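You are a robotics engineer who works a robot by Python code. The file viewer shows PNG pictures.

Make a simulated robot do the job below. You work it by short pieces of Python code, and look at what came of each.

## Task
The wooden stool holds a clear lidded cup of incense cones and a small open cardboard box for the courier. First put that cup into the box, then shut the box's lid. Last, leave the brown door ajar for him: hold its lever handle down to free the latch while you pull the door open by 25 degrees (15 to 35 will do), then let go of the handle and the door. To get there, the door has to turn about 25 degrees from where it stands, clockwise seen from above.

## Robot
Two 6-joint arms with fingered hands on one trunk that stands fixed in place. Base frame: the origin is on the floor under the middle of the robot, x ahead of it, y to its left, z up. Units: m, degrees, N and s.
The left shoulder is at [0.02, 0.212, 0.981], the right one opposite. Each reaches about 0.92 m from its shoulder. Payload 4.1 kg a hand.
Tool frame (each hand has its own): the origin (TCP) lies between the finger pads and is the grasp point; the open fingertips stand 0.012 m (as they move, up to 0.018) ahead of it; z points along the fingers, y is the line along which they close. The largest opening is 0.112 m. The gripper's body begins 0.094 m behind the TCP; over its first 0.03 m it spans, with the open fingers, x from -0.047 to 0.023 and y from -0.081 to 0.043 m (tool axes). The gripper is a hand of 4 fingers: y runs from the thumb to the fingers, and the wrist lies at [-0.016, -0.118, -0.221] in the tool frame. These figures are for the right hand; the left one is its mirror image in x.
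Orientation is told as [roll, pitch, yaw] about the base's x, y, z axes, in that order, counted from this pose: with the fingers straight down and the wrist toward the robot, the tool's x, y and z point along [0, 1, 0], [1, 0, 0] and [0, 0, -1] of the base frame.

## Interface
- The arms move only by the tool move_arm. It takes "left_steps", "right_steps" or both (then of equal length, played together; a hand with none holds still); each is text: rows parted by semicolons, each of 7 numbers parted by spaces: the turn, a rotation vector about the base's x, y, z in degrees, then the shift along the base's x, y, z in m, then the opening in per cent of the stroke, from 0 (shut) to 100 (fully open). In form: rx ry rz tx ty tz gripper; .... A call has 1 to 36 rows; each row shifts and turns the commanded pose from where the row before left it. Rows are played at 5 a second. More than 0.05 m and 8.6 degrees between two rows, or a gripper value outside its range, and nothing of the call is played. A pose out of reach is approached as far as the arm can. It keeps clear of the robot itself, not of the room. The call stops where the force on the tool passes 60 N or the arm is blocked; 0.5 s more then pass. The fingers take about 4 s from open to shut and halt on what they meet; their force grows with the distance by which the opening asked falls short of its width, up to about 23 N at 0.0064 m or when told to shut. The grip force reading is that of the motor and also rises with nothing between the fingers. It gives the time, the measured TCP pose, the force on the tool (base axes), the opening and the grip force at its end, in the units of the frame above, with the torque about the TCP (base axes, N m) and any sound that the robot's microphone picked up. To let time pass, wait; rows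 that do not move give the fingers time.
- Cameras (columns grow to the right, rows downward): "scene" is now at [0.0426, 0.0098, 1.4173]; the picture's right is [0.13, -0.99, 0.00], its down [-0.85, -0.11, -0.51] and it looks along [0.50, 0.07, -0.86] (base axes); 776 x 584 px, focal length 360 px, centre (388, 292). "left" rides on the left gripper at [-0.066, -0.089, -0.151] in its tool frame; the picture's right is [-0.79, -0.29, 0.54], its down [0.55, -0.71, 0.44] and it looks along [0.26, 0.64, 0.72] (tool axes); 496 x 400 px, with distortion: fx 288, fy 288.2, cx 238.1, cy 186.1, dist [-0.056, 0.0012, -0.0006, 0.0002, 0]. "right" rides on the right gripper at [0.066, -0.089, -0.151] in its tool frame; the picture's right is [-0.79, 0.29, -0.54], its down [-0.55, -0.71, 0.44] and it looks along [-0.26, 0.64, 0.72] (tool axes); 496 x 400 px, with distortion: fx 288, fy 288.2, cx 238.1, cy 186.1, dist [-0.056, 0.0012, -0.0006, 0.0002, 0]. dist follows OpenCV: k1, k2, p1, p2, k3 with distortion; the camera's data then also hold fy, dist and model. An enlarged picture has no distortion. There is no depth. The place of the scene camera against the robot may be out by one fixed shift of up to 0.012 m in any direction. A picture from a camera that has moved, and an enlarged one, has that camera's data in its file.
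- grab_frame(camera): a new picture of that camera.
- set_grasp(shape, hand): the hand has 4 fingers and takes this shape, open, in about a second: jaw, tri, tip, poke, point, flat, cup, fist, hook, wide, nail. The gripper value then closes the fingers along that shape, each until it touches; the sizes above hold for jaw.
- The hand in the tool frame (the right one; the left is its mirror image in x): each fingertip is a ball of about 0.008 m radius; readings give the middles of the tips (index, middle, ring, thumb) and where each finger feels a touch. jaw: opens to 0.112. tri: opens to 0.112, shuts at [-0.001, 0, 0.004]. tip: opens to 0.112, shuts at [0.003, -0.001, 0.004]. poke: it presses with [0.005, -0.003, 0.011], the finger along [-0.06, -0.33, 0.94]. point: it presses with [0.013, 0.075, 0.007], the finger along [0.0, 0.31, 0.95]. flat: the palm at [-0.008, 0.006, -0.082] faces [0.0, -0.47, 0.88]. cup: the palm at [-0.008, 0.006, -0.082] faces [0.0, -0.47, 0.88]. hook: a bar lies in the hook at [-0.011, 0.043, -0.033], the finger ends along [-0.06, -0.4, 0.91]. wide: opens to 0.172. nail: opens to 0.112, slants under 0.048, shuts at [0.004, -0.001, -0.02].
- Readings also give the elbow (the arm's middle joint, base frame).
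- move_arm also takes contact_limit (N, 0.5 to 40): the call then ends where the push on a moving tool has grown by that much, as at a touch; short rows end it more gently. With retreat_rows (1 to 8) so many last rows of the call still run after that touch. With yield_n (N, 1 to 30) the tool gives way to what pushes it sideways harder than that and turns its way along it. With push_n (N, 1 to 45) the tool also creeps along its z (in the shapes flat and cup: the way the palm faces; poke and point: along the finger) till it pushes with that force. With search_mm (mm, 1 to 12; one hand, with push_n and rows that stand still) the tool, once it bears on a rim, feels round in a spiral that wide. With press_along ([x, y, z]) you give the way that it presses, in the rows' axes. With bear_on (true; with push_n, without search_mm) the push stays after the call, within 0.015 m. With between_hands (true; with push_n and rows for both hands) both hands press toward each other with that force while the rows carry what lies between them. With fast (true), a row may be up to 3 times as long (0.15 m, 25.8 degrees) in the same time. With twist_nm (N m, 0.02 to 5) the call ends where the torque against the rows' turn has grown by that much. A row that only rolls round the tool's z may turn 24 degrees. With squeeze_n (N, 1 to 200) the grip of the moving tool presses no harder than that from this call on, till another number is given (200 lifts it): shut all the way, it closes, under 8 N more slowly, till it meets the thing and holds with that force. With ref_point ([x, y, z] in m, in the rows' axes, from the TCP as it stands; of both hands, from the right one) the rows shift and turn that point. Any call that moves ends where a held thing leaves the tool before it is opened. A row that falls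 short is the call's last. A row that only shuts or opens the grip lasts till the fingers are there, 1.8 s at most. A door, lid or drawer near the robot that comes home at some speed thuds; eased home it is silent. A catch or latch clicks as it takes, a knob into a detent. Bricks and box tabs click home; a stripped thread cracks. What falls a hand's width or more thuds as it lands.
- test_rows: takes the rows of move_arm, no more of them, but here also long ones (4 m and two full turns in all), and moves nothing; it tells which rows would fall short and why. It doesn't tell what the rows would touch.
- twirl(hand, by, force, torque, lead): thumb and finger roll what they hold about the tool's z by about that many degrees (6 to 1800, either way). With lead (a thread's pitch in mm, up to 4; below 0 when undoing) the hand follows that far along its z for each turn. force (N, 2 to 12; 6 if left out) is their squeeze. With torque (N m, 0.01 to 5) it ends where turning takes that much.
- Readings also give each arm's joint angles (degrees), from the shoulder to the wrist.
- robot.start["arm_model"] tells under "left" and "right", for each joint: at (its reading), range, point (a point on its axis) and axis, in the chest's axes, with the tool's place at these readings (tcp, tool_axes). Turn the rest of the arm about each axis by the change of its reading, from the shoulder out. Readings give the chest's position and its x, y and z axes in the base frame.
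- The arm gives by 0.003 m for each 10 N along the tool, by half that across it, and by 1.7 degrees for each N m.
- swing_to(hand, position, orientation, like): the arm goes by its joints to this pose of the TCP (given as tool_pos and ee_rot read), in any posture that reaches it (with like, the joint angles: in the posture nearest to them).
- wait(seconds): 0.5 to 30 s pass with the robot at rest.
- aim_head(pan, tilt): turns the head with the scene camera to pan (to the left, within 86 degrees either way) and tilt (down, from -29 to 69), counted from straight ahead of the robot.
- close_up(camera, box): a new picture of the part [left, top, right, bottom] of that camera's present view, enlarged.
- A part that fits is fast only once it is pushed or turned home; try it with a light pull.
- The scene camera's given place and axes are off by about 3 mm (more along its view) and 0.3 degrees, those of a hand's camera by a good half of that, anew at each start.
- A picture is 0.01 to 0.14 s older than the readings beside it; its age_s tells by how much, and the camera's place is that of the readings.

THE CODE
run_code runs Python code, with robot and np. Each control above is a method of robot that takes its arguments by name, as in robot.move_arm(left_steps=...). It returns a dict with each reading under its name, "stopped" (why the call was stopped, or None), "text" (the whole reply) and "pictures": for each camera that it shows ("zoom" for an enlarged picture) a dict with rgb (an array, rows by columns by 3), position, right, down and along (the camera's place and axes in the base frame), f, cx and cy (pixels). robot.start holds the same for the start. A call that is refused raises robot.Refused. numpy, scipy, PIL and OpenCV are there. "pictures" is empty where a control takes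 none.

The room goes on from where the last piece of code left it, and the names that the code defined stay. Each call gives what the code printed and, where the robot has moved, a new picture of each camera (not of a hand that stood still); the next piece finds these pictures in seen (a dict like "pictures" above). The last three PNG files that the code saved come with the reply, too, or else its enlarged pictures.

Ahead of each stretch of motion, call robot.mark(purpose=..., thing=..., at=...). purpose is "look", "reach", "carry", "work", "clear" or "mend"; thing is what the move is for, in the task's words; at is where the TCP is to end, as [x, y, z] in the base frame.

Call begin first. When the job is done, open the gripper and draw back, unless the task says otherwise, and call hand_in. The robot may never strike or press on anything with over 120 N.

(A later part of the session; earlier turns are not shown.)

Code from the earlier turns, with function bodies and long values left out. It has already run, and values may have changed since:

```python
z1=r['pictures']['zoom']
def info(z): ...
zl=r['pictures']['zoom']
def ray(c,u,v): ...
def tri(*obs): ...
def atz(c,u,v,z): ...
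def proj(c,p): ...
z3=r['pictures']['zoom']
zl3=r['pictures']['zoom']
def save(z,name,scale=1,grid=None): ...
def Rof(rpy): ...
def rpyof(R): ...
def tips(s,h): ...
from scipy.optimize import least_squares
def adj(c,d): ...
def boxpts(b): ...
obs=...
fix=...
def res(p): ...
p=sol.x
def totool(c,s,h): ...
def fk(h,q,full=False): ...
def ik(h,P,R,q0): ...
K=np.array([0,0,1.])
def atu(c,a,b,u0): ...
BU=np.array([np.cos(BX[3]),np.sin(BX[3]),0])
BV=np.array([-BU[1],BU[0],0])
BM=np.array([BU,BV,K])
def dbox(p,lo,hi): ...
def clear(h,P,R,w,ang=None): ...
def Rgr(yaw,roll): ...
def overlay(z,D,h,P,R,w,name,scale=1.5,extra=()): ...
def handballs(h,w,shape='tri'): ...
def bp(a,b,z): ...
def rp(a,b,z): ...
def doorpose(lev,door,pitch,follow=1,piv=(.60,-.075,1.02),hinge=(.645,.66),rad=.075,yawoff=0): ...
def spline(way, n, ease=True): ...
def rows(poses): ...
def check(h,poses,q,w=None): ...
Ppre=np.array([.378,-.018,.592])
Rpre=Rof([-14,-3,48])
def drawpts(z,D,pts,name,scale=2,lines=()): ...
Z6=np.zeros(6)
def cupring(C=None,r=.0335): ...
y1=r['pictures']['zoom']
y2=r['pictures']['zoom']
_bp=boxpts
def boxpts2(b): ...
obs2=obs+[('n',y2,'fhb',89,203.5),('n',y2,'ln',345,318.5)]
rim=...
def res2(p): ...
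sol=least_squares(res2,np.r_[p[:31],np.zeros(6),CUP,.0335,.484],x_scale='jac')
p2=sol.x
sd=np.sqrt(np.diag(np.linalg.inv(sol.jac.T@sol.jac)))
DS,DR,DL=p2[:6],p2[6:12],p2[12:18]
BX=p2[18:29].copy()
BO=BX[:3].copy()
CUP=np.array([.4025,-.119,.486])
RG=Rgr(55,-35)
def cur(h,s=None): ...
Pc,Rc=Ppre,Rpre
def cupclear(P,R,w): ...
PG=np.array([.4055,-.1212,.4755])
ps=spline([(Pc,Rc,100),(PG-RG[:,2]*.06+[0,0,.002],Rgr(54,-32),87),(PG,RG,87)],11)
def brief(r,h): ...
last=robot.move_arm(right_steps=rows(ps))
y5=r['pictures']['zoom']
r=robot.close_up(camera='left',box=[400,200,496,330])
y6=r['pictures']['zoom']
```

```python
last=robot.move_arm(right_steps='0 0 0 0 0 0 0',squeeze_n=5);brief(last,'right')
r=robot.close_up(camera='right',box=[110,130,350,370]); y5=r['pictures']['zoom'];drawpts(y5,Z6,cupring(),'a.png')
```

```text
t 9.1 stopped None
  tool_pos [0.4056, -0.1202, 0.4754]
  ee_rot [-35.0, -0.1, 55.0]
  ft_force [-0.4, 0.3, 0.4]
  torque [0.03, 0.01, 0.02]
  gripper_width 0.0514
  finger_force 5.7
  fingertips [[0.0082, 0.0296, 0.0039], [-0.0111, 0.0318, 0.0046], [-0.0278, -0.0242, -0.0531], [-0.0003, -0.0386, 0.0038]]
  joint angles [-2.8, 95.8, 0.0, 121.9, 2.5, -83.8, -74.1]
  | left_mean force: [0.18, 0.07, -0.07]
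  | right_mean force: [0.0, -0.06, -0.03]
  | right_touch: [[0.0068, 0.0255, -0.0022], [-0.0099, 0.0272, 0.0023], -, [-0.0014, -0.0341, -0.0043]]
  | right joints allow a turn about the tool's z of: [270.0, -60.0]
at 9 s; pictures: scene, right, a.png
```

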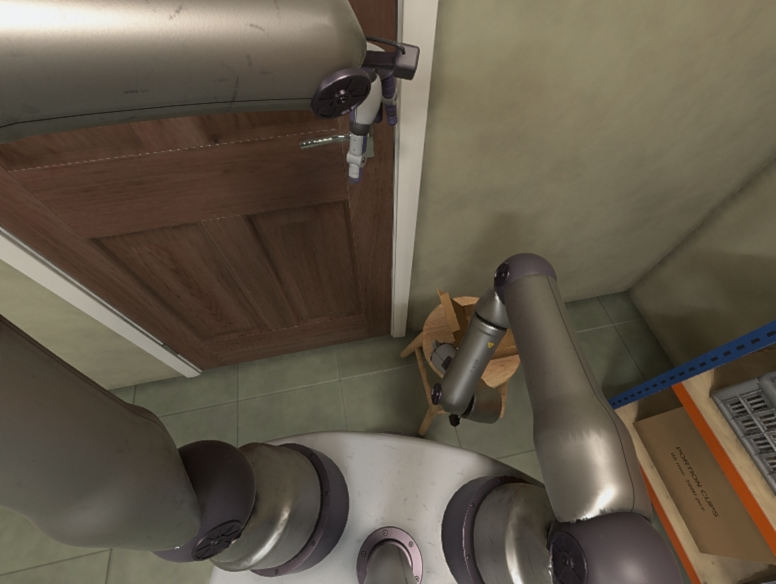

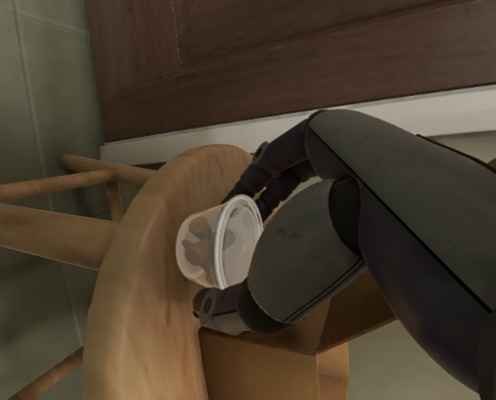

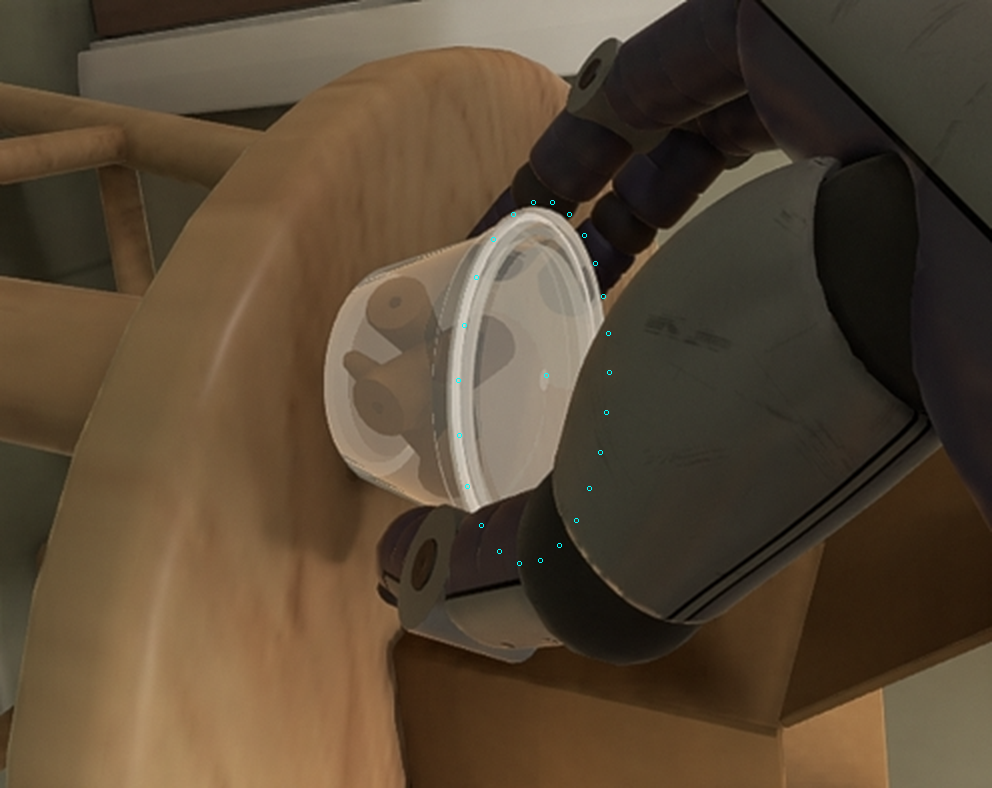

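```python
RP=Rgr(63,-35);zc=PG[2]
cand=sorted([(clear('right',bp(a,b,zc+.003),RP,.076)[:2].min(),a,b) for a in np.arange(.05,.096,.0025) for b in np.arange(-.095,-.049,.0025)])[::-1];print(np.round(cand[:6],4))
def cupbox(P):
    c=P+np.array([-.0045,.0,0]);a=np.linspace(0,2*np.pi,36)
    pts=np.r_[np.c_[c[0]+.0336*np.cos(a),c[1]+.0336*np.sin(a),0*a+c[2]+.01],np.c_[c[0]+.025*np.cos(a),c[1]+.025*np.sin(a),0*a+c[2]-.026]]
    p=(pts-BO)@BM.T;L,W,H=BX[4:7];ang=BX[7]
    walls=min(dbox(p,lo,hi).min() for lo,hi in(((0,-.003,-H),(L,0,0)),((0,-W,-H),(L,-W+.003,0)),((0,-W,-H),(.003,0,0)),((L-.003,-W,-H),(L,0,0))))
    q=np.c_[p[:,0],-p[:,1]*np.cos(ang)+p[:,2]*np.sin(ang),p[:,1]*np.sin(ang)+p[:,2]*np.cos(ang)]
    return min(walls,dbox(q,(0,0,0),(L,.152,.003)).min())
way=[(PG,RG,0),(bp(-.008,.063,zc+.02),RG,0),(bp(-.060,.035,zc+.045),Rgr(58,-35),0),(bp(-.060,-.035,zc+.08),Rgr(61,-35),0),(bp(0,-.076,zc+.10),RP,0),(bp(.066,-.077,zc+.093),RP,0),(bp(.083,-.077,zc+.068),RP,0)]
ps=spline(way,18);q=check('right',ps,last['right_joint angles'],.056);print(np.round([cupbox(x[0]) for x in ps],3))
print(robot.test_rows(right_steps=rows(ps))['text'])
```

```text
[[ 0.0043  0.0875 -0.0775]
 [ 0.0043  0.0875 -0.0825]
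 [ 0.0043  0.0875 -0.075 ]
 [ 0.0043  0.0875 -0.08  ]
 [ 0.0038  0.0875 -0.085 ]
 [ 0.0032  0.09   -0.08  ]]
[ 0.406 -0.121  0.476] [ 0.014  0.055 -0.051] [-35.   0.  55.] [0.028 0.017 0.008] [ -2.  96.   0. 122.   2. -84. -74.] 0.0 [ 0.24 -0.15  0.67]
[ 0.396 -0.12   0.484] [ 0.006  0.06  -0.043] [-35.   0.  55.] [0.036 0.02  0.017] [ -4.  95.   0. 125.   3. -86. -73.] 0.0 [ 0.24 -0.15  0.67]
[ 0.385 -0.12   0.493] [-0.005  0.063 -0.033] [-35.   0.  55.] [0.045 0.021 0.026] [ -5.  95.   0. 127.   4. -89. -73.] 0.0 [ 0.22 -0.15  0.68]
[ 0.372 -0.126  0.501] [-0.019  0.062 -0.026] [-35.   0.  55.] [0.052 0.02  0.034] [ -4.  95.   0. 131.   3. -92. -73.] 0.0 [ 0.21 -0.16  0.69]
[ 0.357 -0.138  0.508] [-0.038  0.055 -0.019] [-35.   0.  56.] [0.059 0.022 0.041] [ -1.  95.   0. 135.   0. -96. -76.] 0.0 [ 0.2  -0.17  0.7 ]
[ 0.344 -0.154  0.515] [-0.055  0.044 -0.012] [-35.   0.  57.] [0.053 0.032 0.047] [  5.  94.   0. 139.  -4. -98. -81.] 0.0 [ 0.18 -0.19  0.71]
[ 0.343 -0.168  0.523] [-0.06   0.032 -0.004] [-35.   0.  58.] [0.044 0.035 0.056] [  9.  91.   0. 141.  -8. -97. -85.] 0.0 [ 0.18 -0.21  0.71]
[ 0.35  -0.185  0.533] [-0.06   0.013  0.006] [-35.  -0.  59.] [0.03  0.021 0.066] [ 14.  87.   0. 143. -12. -93. -89.] 0.0 [ 0.19 -0.23  0.72]
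[ 0.357 -0.207  0.544] [-0.06  -0.01   0.017] [-35.   0.  60.] [0.025 0.018 0.077] [ 18.  82.   0. 144. -16. -88. -92.] 0.0 [ 0.2  -0.25  0.73]
[ 0.364 -0.227  0.554] [-0.06  -0.031  0.027] [-35.   0.  61.] [0.031 0.031 0.086] [ 22.  77.   0. 144. -19. -83. -94.] 0.0 [ 0.21 -0.27  0.74]
[ 0.375 -0.241  0.562] [-0.054 -0.048  0.035] [-35.   0.  62.] [0.034 0.037 0.095] [ 24.  73.   0. 144. -21. -78. -94.] 0.0 [ 0.22 -0.29  0.75]
[ 0.399 -0.25   0.57 ] [-0.035 -0.064  0.043] [-35.   0.  62.] [0.028 0.042 0.103] [ 23.  70.   0. 141. -21. -71. -92.] 0.0 [ 0.24 -0.3   0.76]
[ 0.425 -0.251  0.575] [-0.011 -0.074  0.048] [-35.   0.  63.] [0.031 0.051 0.108] [ 22.  67.   0. 138. -21. -66. -89.] 0.0 [ 0.27 -0.3   0.77]
[ 0.446 -0.246  0.575] [ 0.011 -0.076  0.048] [-35.   0.  63.] [0.04  0.053 0.108] [ 19.  67.   0. 134. -20. -63. -87.] 0.0 [ 0.29 -0.3   0.77]
[ 0.468 -0.239  0.574] [ 0.034 -0.077  0.047] [-35.   0.  63.] [0.038 0.052 0.107] [ 17.  67.   0. 131. -19. -60. -84.] 0.0 [ 0.31 -0.29  0.76]
[ 0.488 -0.232  0.571] [ 0.055 -0.077  0.044] [-35.   0.  63.] [0.041 0.051 0.104] [ 15.  68.   0. 127. -18. -57. -83.] 0.0 [ 0.33 -0.29  0.76]
[ 0.501 -0.228  0.567] [ 0.068 -0.077  0.041] [-35.   0.  63.] [0.042 0.049 0.1  ] [ 14.  69.   0. 124. -17. -56. -82.] 0.0 [ 0.35 -0.28  0.76]
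[ 0.509 -0.225  0.556] [ 0.077 -0.077  0.029] [-35.   0.  63.] [0.034 0.044 0.089] [ 14.  71.   0. 121. -17. -55. -81.] 0.0 [ 0.35 -0.28  0.75]
[ 0.514 -0.223  0.544] [ 0.083 -0.077  0.017] [-35.   0.  63.] [0.024 0.039 0.076] [ 14.  73.   0. 119. -18. -54. -81.] 0.0 [ 0.36 -0.28  0.73]
[0.023 0.028 0.031 0.034 0.034 0.037 0.035 0.031 0.035 0.039 0.035 0.022 0.022 0.022 0.021 0.029 0.039 0.042 0.039]
every row is in reach
right fingertips at the last pose, as now bent (base frame): [[0.523, -0.195, 0.535], [0.539, -0.2, 0.547], [0.496, -0.24, 0.603], [0.499, -0.258, 0.541]]
at 9 s; pictures: scene
```

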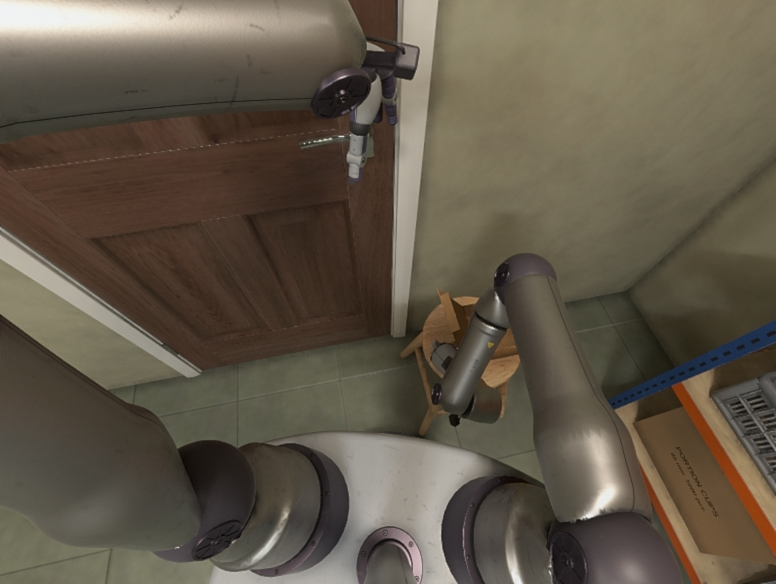

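```python
PP=bp(.087,-.078,zc+.003)
robot.mark(purpose='carry',thing='clear lidded cup of incense cones',at=PP.round(4).tolist())
last=robot.move_arm(right_steps=rows(ps));brief(last,'right');Pc,Rc=ps[-1][:2]
r=robot.close_up(camera='right',box=[60,80,400,400]); y5=r['pictures']['zoom'];drawpts(y5,Z6,list(boxpts(BX).values()),'a.png')
r=robot.close_up(camera='left',box=[400,165,496,290]); y6=r['pictures']['zoom'];drawpts(y6,DL,list(boxpts(BX).values()),'b.png')
```

```text
t 13.3 stopped None
  tool_pos [0.5156, -0.2231, 0.544]
  ee_rot [-34.8, -0.2, 62.8]
  ft_force [0.8, 0.0, 0.8]
  torque [0.0, 0.01, -0.03]
  gripper_width 0.0514
  finger_force 4.6
  fingertips [[0.0082, 0.0296, 0.0039], [-0.0111, 0.0318, 0.0046], [-0.0282, -0.0229, -0.0609], [0.0002, -0.0392, 0.0025]]
  joint angles [14.0, 72.4, 0.0, 118.9, -17.9, -53.9, -80.7]
  | right_touch: [[0.0065, 0.0248, -0.0022], [-0.0106, 0.0261, 0.0018], -, [-0.0021, -0.0355, -0.0047]]
  | right joints allow a turn about the tool's z of: [300.0, -50.0]
at 13 s; pictures: scene, right, a.png, b.png
```

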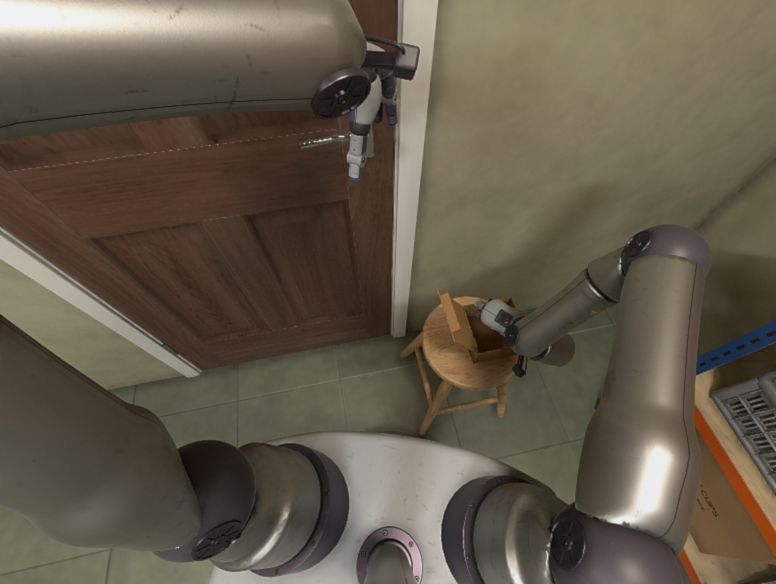

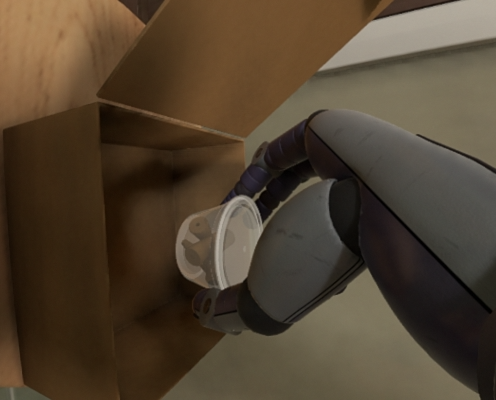

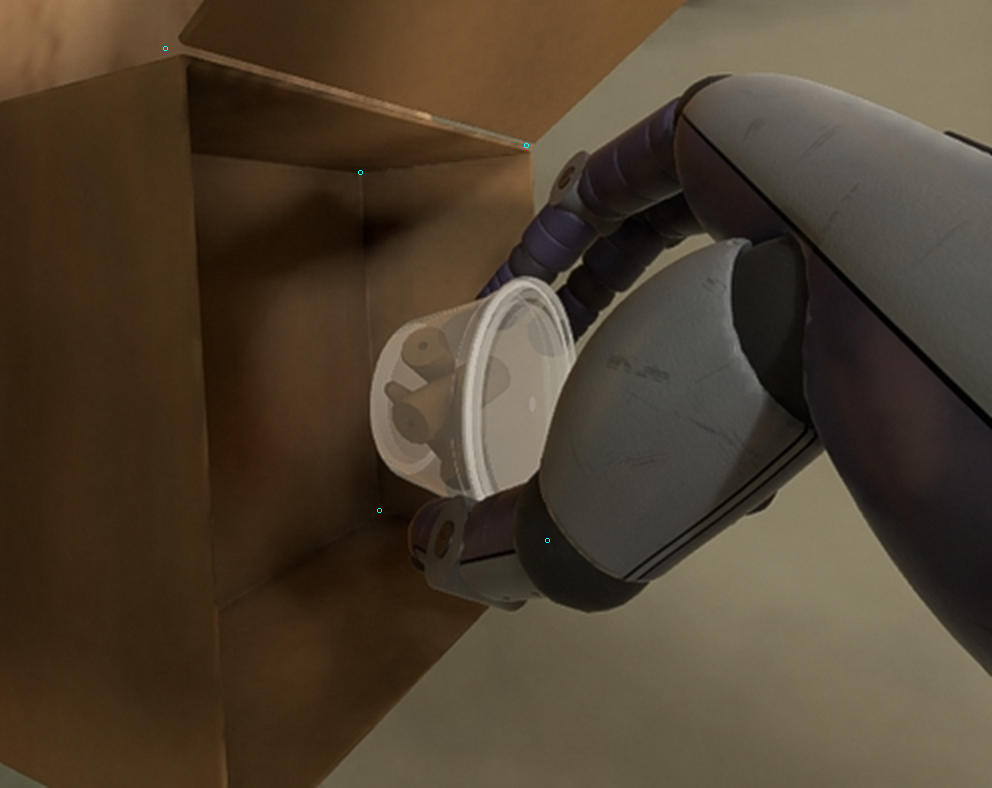

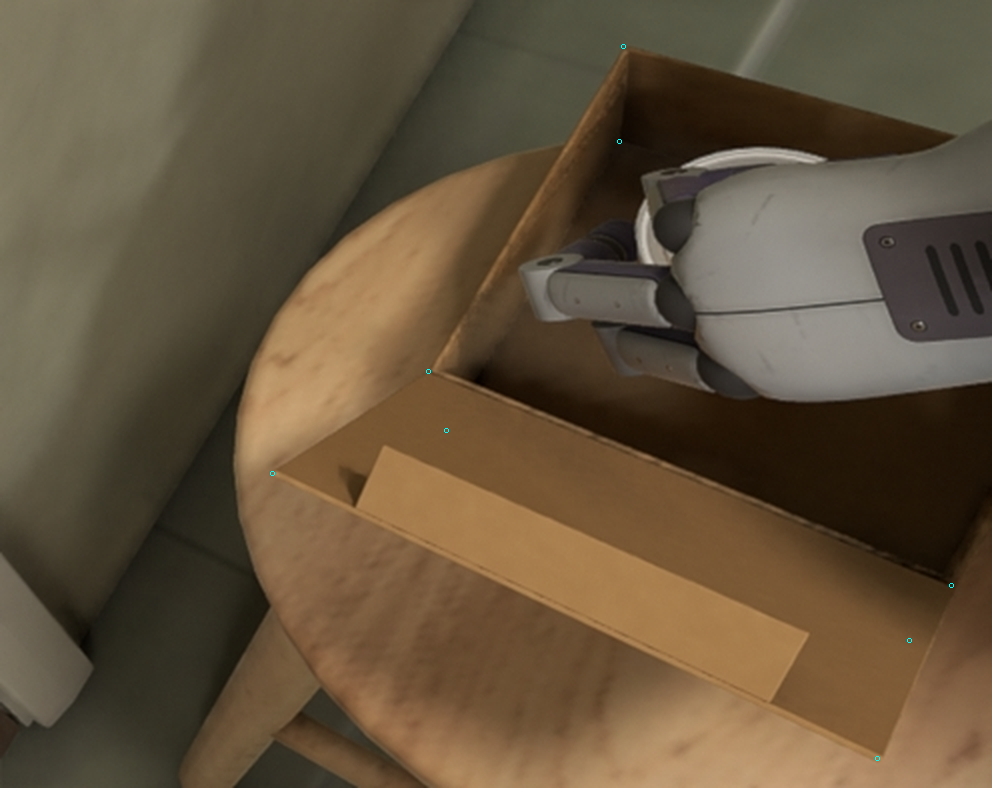

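```python
r=robot.close_up(camera='scene',box=[440,280,560,380]); y7=r['pictures']['zoom'];save(y7,'a.png',1.5)
for z in(.585,.595,.605): print(z,BM@(atz(adj(y6,DL),519/2,266/2,z)-BO))
for a in(.079,.083,.087):
  for b in(-.078,-.083):
    P=bp(a,b,zc+.003);B=handballs('right',.07);pp=(B[:,:3]@RP.T+P-BO)@BM.T;L,W,H=BX[4:7]
    out=[]
    for n,lo,hi in(('hinge',(0,-.003,-H),(L,0,0)),('front',(0,-W,-H),(L,-W+.003,0)),('near',(0,-W,-H),(.003,0,0)),('far',(L-.003,-W,-H),(L,0,0))):
        d=dbox(pp,lo,hi)-B[:,3];out.append((n,round(d.min(),3),int(d.argmin())))
    print(a,b,out)
```

```text
0.585 [ 0.1287 -0.0282  0.0582]
0.595 [ 0.1271 -0.0244  0.0682]
0.605 [ 0.1255 -0.0206  0.0782]
0.079 -0.078 [('hinge', np.float64(0.009), 2), ('front', np.float64(0.009), 71), ('near', np.float64(-0.005), 64), ('far', np.float64(0.016), 35)]
0.079 -0.083 [('hinge', np.float64(0.014), 2), ('front', np.float64(0.004), 71), ('near', np.float64(-0.005), 64), ('far', np.float64(0.016), 35)]
0.083 -0.078 [('hinge', np.float64(0.009), 2), ('front', np.float64(0.009), 71), ('near', np.float64(-0.001), 63), ('far', np.float64(0.012), 35)]
0.083 -0.083 [('hinge', np.float64(0.014), 2), ('front', np.float64(0.004), 71), ('near', np.float64(-0.001), 63), ('far', np.float64(0.012), 35)]
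0.087 -0.078 [('hinge', np.float64(0.009), 2), ('front', np.float64(0.009), 71), ('near', np.float64(0.003), 63), ('far', np.float64(0.008), 35)]
0.087 -0.083 [('hinge', np.float64(0.014), 2), ('front', np.float64(0.004), 71), ('near', np.float64(0.003), 63), ('far', np.float64(0.008), 35)]
at 13 s; pictures: a.png
```

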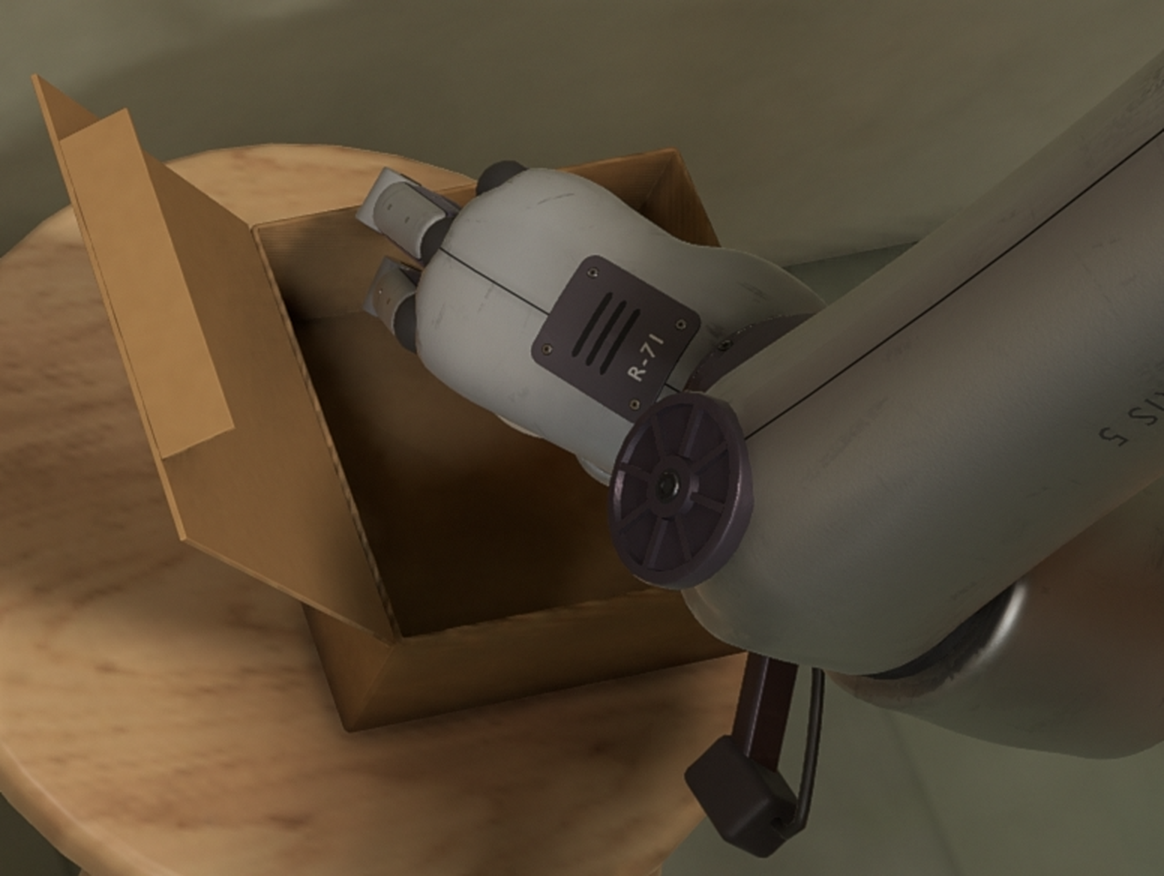

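```python
P1=bp(.089,-.078,zc+.012)
ps=spline([(Pc,Rc,0),(P1,RP,0)],5)
last=robot.move_arm(right_steps=rows(ps));brief(last,'right')
if not last['stopped']:
    last=robot.move_arm(right_steps='0 0 0 0 0 -0.004 0; 0 0 0 0 0 -0.003 0; 0 0 0 0 0 -0.002 0; 0 0 0 0 0 -0.0015 0',contact_limit=2.5);brief(last,'right')
r=robot.close_up(camera='right',box=[60,80,400,400]); y5=r['pictures']['zoom'];drawpts(y5,Z6,list(boxpts(BX).values()),'a.png')
r=robot.close_up(camera='left',box=[400,165,496,290]); y6=r['pictures']['zoom'];drawpts(y6,DL,list(boxpts(BX).values()),'b.png')
r=robot.close_up(camera='scene',box=[440,280,560,380]); y7=r['pictures']['zoom'];save(y7,'c.png',1.5)
```

```text
t 14.8 stopped None
  tool_pos [0.5216, -0.2207, 0.4876]
  ee_rot [-34.8, -0.2, 62.8]
  ft_force [-0.6, 0.2, -0.6]
  torque [-0.03, -0.01, 0.0]
  gripper_width 0.0514
  finger_force 4.8
  fingertips [[0.0082, 0.0296, 0.0039], [-0.0111, 0.0318, 0.0046], [-0.0282, -0.0229, -0.0609], [0.0019, -0.0398, 0.0025]]
  joint angles [16.5, 80.6, 0.0, 109.9, -20.1, -53.1, -81.0]
  | right_touch: [[0.0066, 0.0255, -0.002], [-0.0104, 0.0266, 0.0028], -, [-0.0021, -0.0349, -0.005]]
  | right joints allow a turn about the tool's z of: [300.0, -50.0]
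t 16.0 stopped None
  tool_pos [0.5221, -0.2223, 0.4766]
  ee_rot [-34.8, -0.2, 62.9]
  ft_force [-0.5, 0.1, 1.6]
  torque [-0.01, -0.02, 0.0]
  gripper_width 0.05
  finger_force 4.8
  fingertips [[0.009, 0.0276, 0.0038], [-0.0115, 0.0306, 0.0042], [-0.0282, -0.0229, -0.0609], [0.0007, -0.0379, 0.0037]]
  joint angles [17.1, 82.1, 0.0, 108.3, -20.7, -53.0, -81.0]
  | right_touch: [[0.0075, 0.0233, -0.0013], [-0.0096, 0.0257, 0.0022], -, [-0.001, -0.0335, -0.0041]]
  | right joints allow a turn about the tool's z of: [300.0, -50.0]
at 16 s; pictures: scene, right, a.png, b.png, c.png
```

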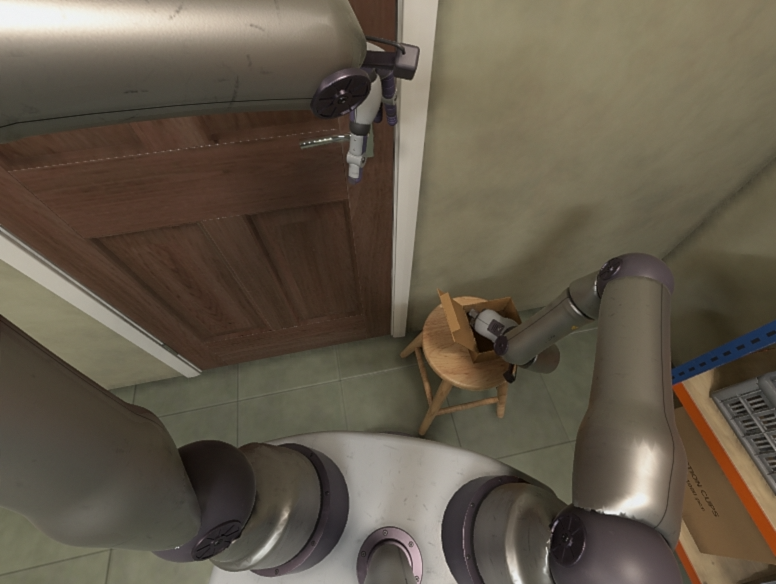

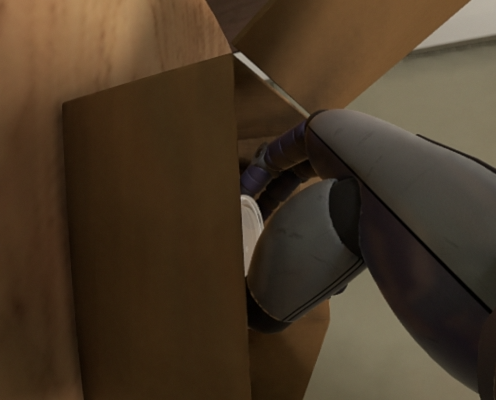

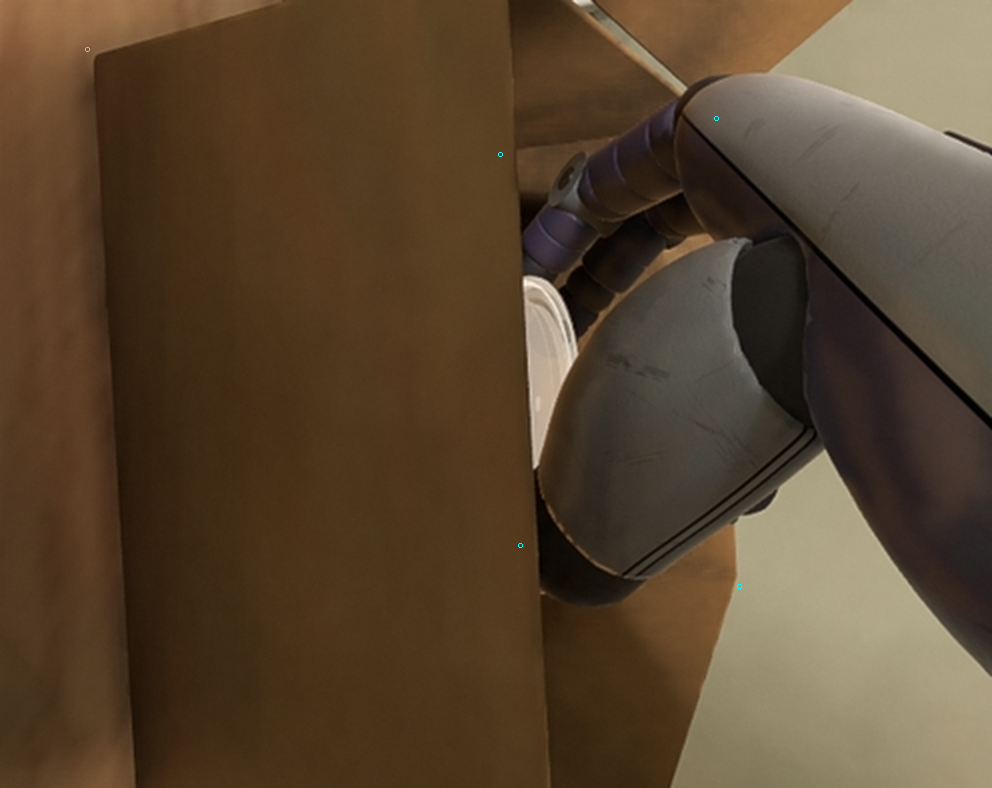

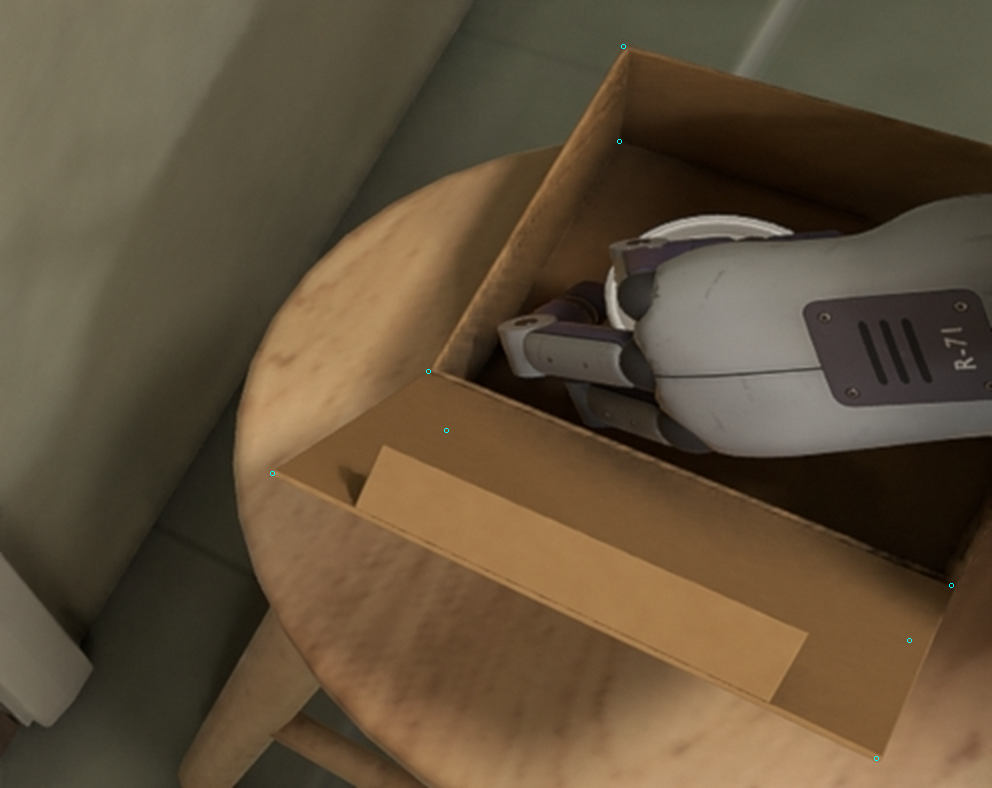

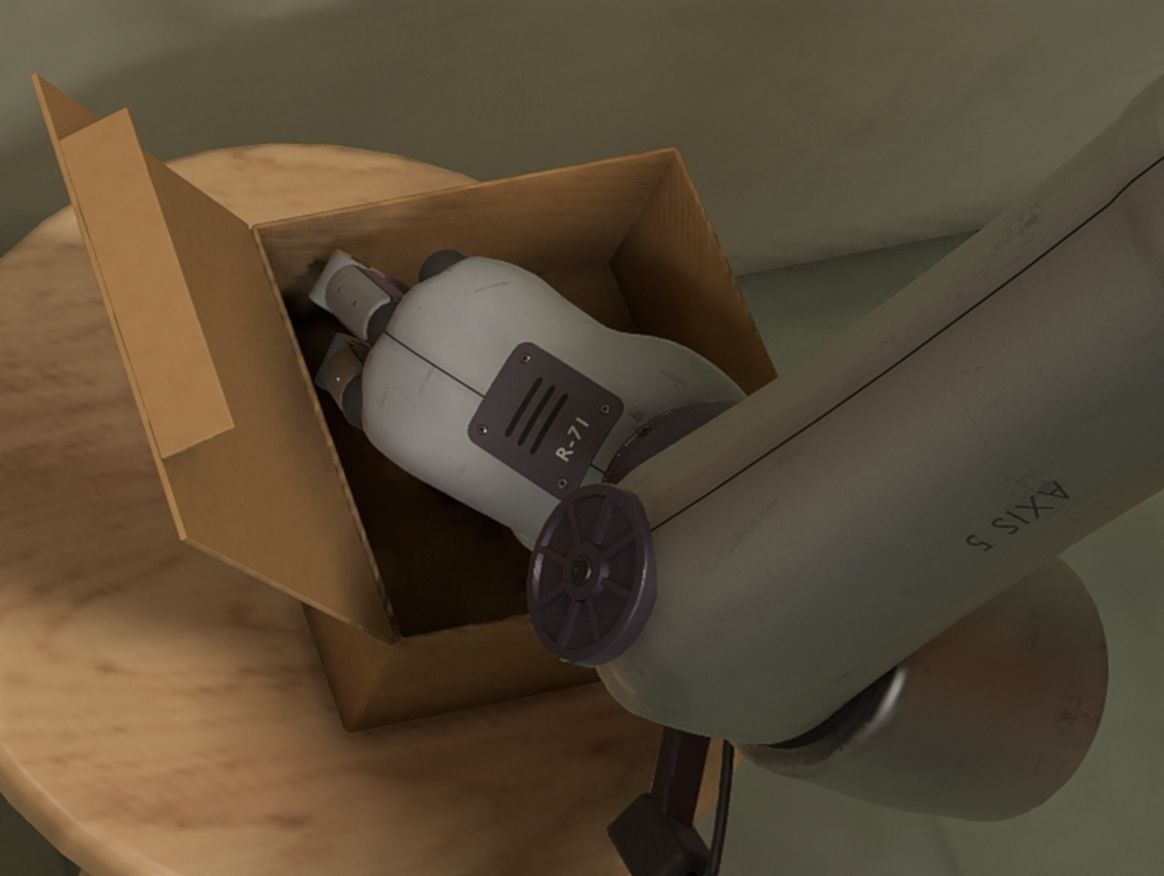

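```python
BO=BO+.002*BU-.001*BV+.0005*K;BX[:3]=BO
_hb=handballs
def handballs(h,w,shape='tri'):
    d=(0.112-w)/2; B=[]
    def chain(ps):
        for (a,ra),(b,rb) in zip(ps[:-1],ps[1:]):
            for t in np.linspace(0,1,6): B.append(np.r_[np.array(a)*(1-t)+np.array(b)*t,ra*(1-t)+rb*t])
    chain([((.012,.018,-.090),.013),((.012,.040-.2*d,-.045),.011),((.012,.053-.7*d,-.015),.0085),((.011,.063-d,.004),.008)])
    chain([((-.011,.024,-.092),.013),((-.011,.068-.3*d,-.052),.011),((-.011,.066-.7*d,-.018),.0085),((-.011,.064-d,.004),.008)])
    if shape=='tri': chain([((-.034,.018,-.092),.013),((-.033,.02,-.042),.012),((-.030,-.01,-.042),.010),((-.028,-.023,-.06),.008)])
    else: chain([((-.034,.018,-.092),.013),((-.036,.050-.3*d,-.05),.012),((-.034,.060-.7*d,-.02),.009),((-.033,.064-d,.0),.008)])
    chain([((.003,-.030,-.105),.02),((.003,-.039-.25*d,-.08),.018),((.003,-.0475-.5*d,-.057),.014),((0,-.058-.8*d,-.022),.012),((0,-.064+d,.002),.008)])
    for x in(-.028,-.012,.004):
        chain([((x,.018,-.10),.019),((x,-.06,-.14),.025)])
    chain([((-.016,-.076,-.165),.04),((-.016,-.118,-.221),.05)])
    chain([((.03,-.09,-.165),.015),((.07,-.096,-.163),.03)])
    B=np.array(B)
    if h=='left': B[:,0]*=-1
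    return B
def liddist(P,R,w,ang):
    B=handballs('right',w);p=(B[:,:3]@R.T+P-BO)@BM.T;L=BX[4]
    q=np.c_[p[:,0],-p[:,1]*np.cos(ang)+p[:,2]*np.sin(ang),p[:,1]*np.sin(ang)+p[:,2]*np.cos(ang)]
    return np.minimum(dbox(q,(0,0,0),(L,.152,.0035)),dbox(q,(.022,.149,-.022),(L-.022,.152,0)))-B[:,3]
WL=.105
def lidpose(deg,R,rho=.128,gap=0,u=.078):
    a=np.radians(deg);ld=-BV*np.cos(a)+K*np.sin(a);n=BV*np.sin(a)+K*np.cos(a)
    tip=handballs('right',WL)[35,:3]
    for off in np.arange(.06,0,-.0002):
        P=BO+u*BU+rho*ld+off*n-R@tip
        d=liddist(P,R,WL,a)
        if d[:36].min()<=gap: return P,off,int(d[:36].argmin()),d[36:].min()
for rpy in([-15,10,80],[-15,0,75],[-8,0,75],[-20,10,70]):
    R=Rof(rpy);q=last['right_joint angles'];print(rpy)
    for deg in(125,110,90,70,45,20,0):
        P,off,i,o=lidpose(deg,R);q,e=ik('right',P,R,q);pts=fk('right',q,True)[2]
        print('  ',deg,P.round(3),round(off,4),i,round(o,3),q.round(),round(e,1),pts[3].round(2))
```

```text
[-15, 10, 80]
   125 [ 0.433 -0.12   0.629] 0.0254 8 -0.0 [ -7.  58.   0. 127.  -9. -23. -74.] 0.0 [ 0.35 -0.23  1.15]
   110 [ 0.445 -0.153  0.654] 0.0158 9 0.009 [ -3.  52.   0. 128. -16. -18. -71.] 0.0 [ 0.34 -0.27  1.17]
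   90 [ 0.461 -0.198  0.667] 0.0114 35 0.02 [  4.  48.   0. 127. -29. -13. -63.] 0.0 [ 0.32 -0.31  1.18]
   70 [ 0.476 -0.24   0.663] 0.0114 35 0.028 [ 11.  48.   0. 125. -47. -11. -52.] 0.0 [ 0.31 -0.34  1.17]
   45 [ 0.492 -0.286  0.637] 0.0114 35 0.034 [ 20.  50.   0. 120. -70. -11. -38.] 0.0 [ 0.31 -0.38  1.14]
   20 [ 0.503 -0.318  0.595] 0.0136 17 0.046 [ 26.  56.   0. 113. -83. -12. -31.] 0.0 [ 0.32 -0.41  1.1 ]
   0 [ 0.507 -0.329  0.556] 0.0168 17 0.058 [ 29.  62.   0. 107. -85. -13. -31.] 0.0 [ 0.32 -0.42  1.06]
[-15, 0, 75]
   125 [ 0.427 -0.116  0.617] 0.029 7 -0.002 [  0.  60.   0. 133. -23. -37. -63.] 0.0 [ 0.36 -0.26  1.12]
   110 [ 0.439 -0.15   0.642] 0.018 8 0.005 [  4.  54.   0. 133. -30. -31. -59.] 0.0 [ 0.34 -0.3   1.15]
   90 [ 0.456 -0.197  0.656] 0.0114 35 0.015 [ 11.  50.   0. 131. -43. -26. -52.] 0.0 [ 0.32 -0.34  1.16]
   70 [ 0.47  -0.239  0.653] 0.0114 35 0.024 [ 18.  49.   0. 127. -58. -23. -44.] 0.0 [ 0.31 -0.38  1.15]
   45 [ 0.487 -0.285  0.627] 0.0114 35 0.03 [ 26.  52.   0. 120. -75. -22. -33.] 0.0 [ 0.3  -0.41  1.12]
   20 [ 0.498 -0.317  0.584] 0.013 17 0.04 [ 32.  58.   0. 112. -87. -23. -27.] 0.0 [ 0.31 -0.43  1.07]
   0 [ 0.502 -0.328  0.545] 0.017 17 0.053 [ 34.  64.   0. 105. -91. -23. -26.] 0.0 [ 0.31 -0.44  1.03]
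[-8, 0, 75]
   125 [ 0.427 -0.114  0.617] 0.0314 7 -0.002 [  1.  59.   0. 130. -32. -28. -51.] 0.0 [ 0.36 -0.27  1.13]
   110 [ 0.439 -0.15   0.644] 0.0188 8 0.005 [  6.  53.   0. 130. -43. -24. -44.] 0.0 [ 0.34 -0.31  1.15]
   90 [ 0.456 -0.197  0.658] 0.0114 35 0.014 [ 14.  49.   0. 128. -62. -20. -31.] 0.0 [ 0.32 -0.35  1.16]
   70 [ 0.471 -0.239  0.654] 0.0114 35 0.024 [ 21.  49.   0. 124. -83. -19. -17.] 0.0 [ 0.31 -0.39  1.14]
   45 [ 0.487 -0.285  0.628] 0.0114 35 0.03 [  29.   53.    0.  114. -106.  -21.   -2.] 0.0 [ 0.3  -0.42  1.11]
   20 [ 0.498 -0.317  0.584] 0.0114 35 0.039 [  35.   60.    0.  104. -118.  -24.    6.] 0.0 [ 0.3  -0.45  1.06]
   0 [ 0.502 -0.328  0.544] 0.0144 17 0.05 [  37.   66.    0.   97. -121.  -24.    7.] 0.0 [ 0.3  -0.45  1.02]
[-20, 10, 70]
   125 [ 0.426 -0.122  0.633] 0.0166 8 0.006 [-10.  59.   0. 132.   4. -35. -77.] 0.0 [ 0.35 -0.21  1.15]
   110 [ 0.437 -0.153  0.654] 0.0114 35 0.011 [ -6.  54.   0. 132.   1. -30. -78.] 0.0 [ 0.34 -0.25  1.17]
   90 [ 0.451 -0.193  0.666] 0.0114 35 0.021 [  0.  49.   0. 130.  -4. -25. -78.] 0.0 [ 0.33 -0.28  1.18]
   70 [ 0.466 -0.235  0.662] 0.0114 35 0.027 [  7.  48.   0. 128. -13. -21. -76.] 0.0 [ 0.32 -0.32  1.18]
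   45 [ 0.482 -0.282  0.636] 0.0114 35 0.034 [ 14.  51.   0. 123. -25. -18. -72.] 0.0 [ 0.32 -0.36  1.15]
   20 [ 0.493 -0.313  0.595] 0.0144 17 0.047 [ 20.  56.   0. 117. -33. -18. -69.] 0.0 [ 0.33 -0.38  1.11]
   0 [ 0.498 -0.325  0.556] 0.0186 17 0.06 [ 23.  61.   0. 112. -37. -19. -69.] 0.0 [ 0.34 -0.39  1.07]
at 16 s; pictures: none, as the robot has not moved
```

```python
RA=Rof([-20,10,70]);RB=Rof([-8,2,66])
Pc,Rc=cur('right')
PA=lidpose(125,RA,rho=.130,gap=.010)[0];print(PA,BM@(PA-BO))
g=WL/.00112
way=[(Pc,Rc,70),(Pc+K*.05-BU*.003,Rc,70),(bp(.075,-.055,.64),Rof([-28,5,66]),85),(PA+K*.066-BV*.04,Rof([-22,9,69]),g),(PA+K*.05+BV*.012,RA,g),(PA+K*.02+BV*.014,RA,g),(PA,RA,g)]
ps=spline(way,17);q=check('right',ps,last['right_joint angles'])
print(robot.test_rows(right_steps=rows(ps))['text'])
```

```text
[ 0.4227 -0.1124  0.6285] [0.0311 0.0586 0.1012]
[ 0.522 -0.222  0.477] [ 0.088 -0.078 -0.051] [-35.  -0.  63.] [0.004 0.009 0.009] [ 17.  82.   0. 108. -21. -53. -81.] 0.0 [ 0.37 -0.28  0.67]
[ 0.521 -0.223  0.492] [ 0.088 -0.078 -0.035] [-35.  -0.  63.] [0.005 0.013 0.024] [ 17.  80.   0. 110. -20. -53. -81.] 0.0 [ 0.37 -0.28  0.68]
[ 0.52  -0.223  0.511] [ 0.086 -0.078 -0.017] [-35.  -0.  63.] [0.006 0.019 0.043] [ 16.  77.   0. 113. -19. -53. -81.] 0.0 [ 0.37 -0.28  0.7 ]
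[ 0.519 -0.223  0.531] [ 0.085 -0.078  0.004] [-35.  -0.  63.] [0.009 0.028 0.064] [ 15.  74.   0. 116. -19. -53. -81.] 0.0 [ 0.36 -0.28  0.72]
[ 0.517 -0.223  0.554] [ 0.084 -0.077  0.027] [-34.   0.  63.] [0.025 0.035 0.086] [ 13.  71.   0. 119. -17. -52. -80.] 0.0 [ 0.37 -0.28  0.75]
[ 0.515 -0.22   0.578] [ 0.082 -0.073  0.051] [-33.   1.  64.] [0.043 0.043 0.11 ] [ 11.  67.   0. 122. -16. -49. -79.] 0.0 [ 0.37 -0.27  0.78]
[ 0.511 -0.215  0.602] [ 0.08  -0.068  0.075] [-31.   3.  64.] [0.06  0.051 0.133] [  9.  62.   0. 124. -14. -45. -79.] 0.0 [ 0.37 -0.27  0.81]
[ 0.506 -0.21   0.625] [ 0.078 -0.061  0.098] [-29.   4.  65.] [0.078 0.055 0.154] [  6.  58.   0. 125. -12. -40. -78.] 0.0 [ 0.38 -0.26  0.83]
[ 0.5   -0.203  0.644] [ 0.074 -0.053  0.117] [-28.   5.  66.] [0.096 0.054 0.173] [  4.  55.   0. 127.  -9. -36. -77.] 0.0 [ 0.38 -0.26  0.86]
[ 0.484 -0.194  0.663] [ 0.062 -0.039  0.136] [-26.   6.  67.] [0.114 0.048 0.191] [  1.  52.   0. 129.  -7. -33. -78.] 0.0 [ 0.37 -0.25  0.88]
[ 0.463 -0.18   0.681] [ 0.047 -0.019  0.153] [-24.   8.  68.] [0.133 0.03  0.207] [ -2.  49.   0. 133.  -3. -31. -78.] 0.0 [ 0.36 -0.23  0.9 ]
[ 0.444 -0.164  0.692] [0.034 0.003 0.165] [-23.   8.  69.] [0.149 0.011 0.217] [ -6.  47.   0. 135.   1. -30. -78.] 0.0 [ 0.35 -0.22  0.92]
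[ 0.434 -0.144  0.694] [0.031 0.025 0.167] [-22.   9.  69.] [0.159 0.006 0.219] [-10.  48.   0. 135.   5. -30. -78.] 0.0 [ 0.34 -0.2   0.92]
[ 0.424 -0.116  0.688] [0.031 0.054 0.161] [-21.  10.  70.] [0.162 0.017 0.213] [-14.  50.   0. 135.   8. -30. -77.] 0.0 [ 0.34 -0.17  0.92]
[ 0.419 -0.101  0.679] [0.031 0.07  0.151] [-20.  10.  70.] [0.154 0.019 0.203] [-16.  53.   0. 134.  10. -31. -76.] 0.0 [ 0.34 -0.15  0.91]
[ 0.418 -0.099  0.658] [0.031 0.072 0.13 ] [-20.  10.  70.] [0.134 0.014 0.182] [-15.  57.   0. 133.   8. -34. -75.] 0.0 [ 0.33 -0.15  0.89]
[ 0.419 -0.102  0.64 ] [0.031 0.07  0.113] [-20.  10.  70.] [0.116 0.012 0.164] [-14.  59.   0. 132.   7. -36. -75.] 0.0 [ 0.34 -0.16  0.87]
[ 0.423 -0.112  0.628] [0.031 0.059 0.101] [-20.  10.  70.] [ 0.103 -0.002  0.153] [-11.  60.   0. 132.   5. -37. -76.] 0.0 [ 0.34 -0.17  0.86]
every row is in reach
right fingertips at the last pose, as now bent (base frame): [[0.423, -0.085, 0.617], [0.443, -0.087, 0.624], [0.422, -0.124, 0.699], [0.409, -0.148, 0.632]]
at 16 s; pictures: scene
```

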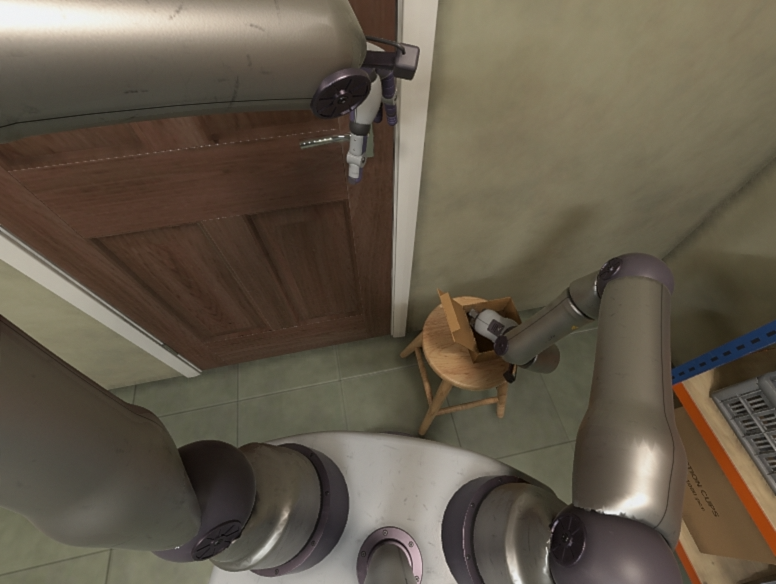

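```python
PA,_,_,o=lidpose(125,RA,rho=.137,gap=.007);print(PA,o)
way=[(Pc,Rc,70),(Pc+K*.05-BU*.003,Rc,70),(bp(.075,-.055,.65),Rof([-28,5,66]),85),(PA+K*.07-BV*.045,Rof([-22,9,69]),g),(PA+K*.05+BV*.008,RA,g),(PA+K*.02+BV*.010,RA,g),(PA,RA,g)]
ps=spline(way,17);cl=np.array([clear('right',P,R,gg*.00112) for P,R,gg in ps]);print(cl.T)
assert cl[3:,:2].min()>.004
robot.mark(purpose='clear',thing='clear lidded cup of incense cones',at=(Pc+K*.05).round(4).tolist())
last=robot.move_arm(right_steps='0 0 0 0 0 0 70');brief(last,'right')
robot.mark(purpose='reach',thing="the box's lid",at=PA.round(4).tolist())
last=robot.move_arm(right_steps=rows(ps));brief(last,'right')
def views():
    global y5,y6,y7
    r=robot.close_up(camera='left',box=[400,165,496,290]); y6=r['pictures']['zoom'];drawpts(y6,DL,list(boxpts(BX).values()),'b.png')
    r=robot.close_up(camera='scene',box=[410,270,560,390]); y7=r['pictures']['zoom'];drawpts(y7,DS,list(boxpts(BX).values()),'c.png',1.3)
views()
```

```text
[ 0.4231 -0.1135  0.6379] 0.007949551695165352
[[0.0039 0.0048 0.0059 0.0092 0.0268 0.0444 0.0635 0.0834 0.1022 0.1216 0.1418 0.1586 0.1683 0.1742 0.1641 0.1452 0.1259 0.1119]
 [0.009  0.0133 0.0196 0.0288 0.0355 0.0451 0.0533 0.0592 0.0584 0.0541 0.0376 0.0248 0.0178 0.0226 0.0237 0.011  0.0103 0.0076]
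 [0.0091 0.0246 0.0436 0.0646 0.0876 0.1119 0.1362 0.1591 0.1792 0.1988 0.2172 0.2297 0.2324 0.2254 0.214  0.1945 0.1752 0.1621]]
t 17.4 stopped None
  tool_pos [0.522, -0.2222, 0.4762]
  ee_rot [-34.8, -0.2, 62.8]
  ft_force [-0.4, 0.1, 1.4]
  torque [0.02, 0.02, -0.02]
  gripper_width 0.0784
  finger_force 0.0
  fingertips [[0.0103, 0.0472, 0.0042], [-0.0108, 0.0475, 0.0046], [-0.0266, -0.0213, -0.0472], [0.0002, -0.0483, 0.0032]]
  joint angles [17.1, 82.1, 0.0, 108.2, -20.7, -53.0, -81.0]
  | left_mean force: [-0.06, 0.2, -0.05]
  | right_mean force: [-0.07, 0.07, 0.25]
  | right joints allow a turn about the tool's z of: [300.0, -50.0]
t 21.2 stopped None
  tool_pos [0.4201, -0.113, 0.6401]
  ee_rot [-20.2, 10.3, 70.0]
  ft_force [-0.1, -0.1, -0.4]
  torque [0.03, 0.02, 0.01]
  gripper_width 0.1048
  finger_force 0.2
  fingertips [[0.0126, 0.0606, 0.0041], [-0.0116, 0.0601, 0.0056], [-0.0267, -0.0212, -0.0458], [-0.0001, -0.0607, 0.0028]]
  joint angles [-12.3, 58.8, 0.0, 132.6, 6.1, -35.9, -76.3]
  | right joints allow a turn about the tool's z of: [340.0, -20.0]
at 21 s; pictures: scene, right, b.png, c.png
```

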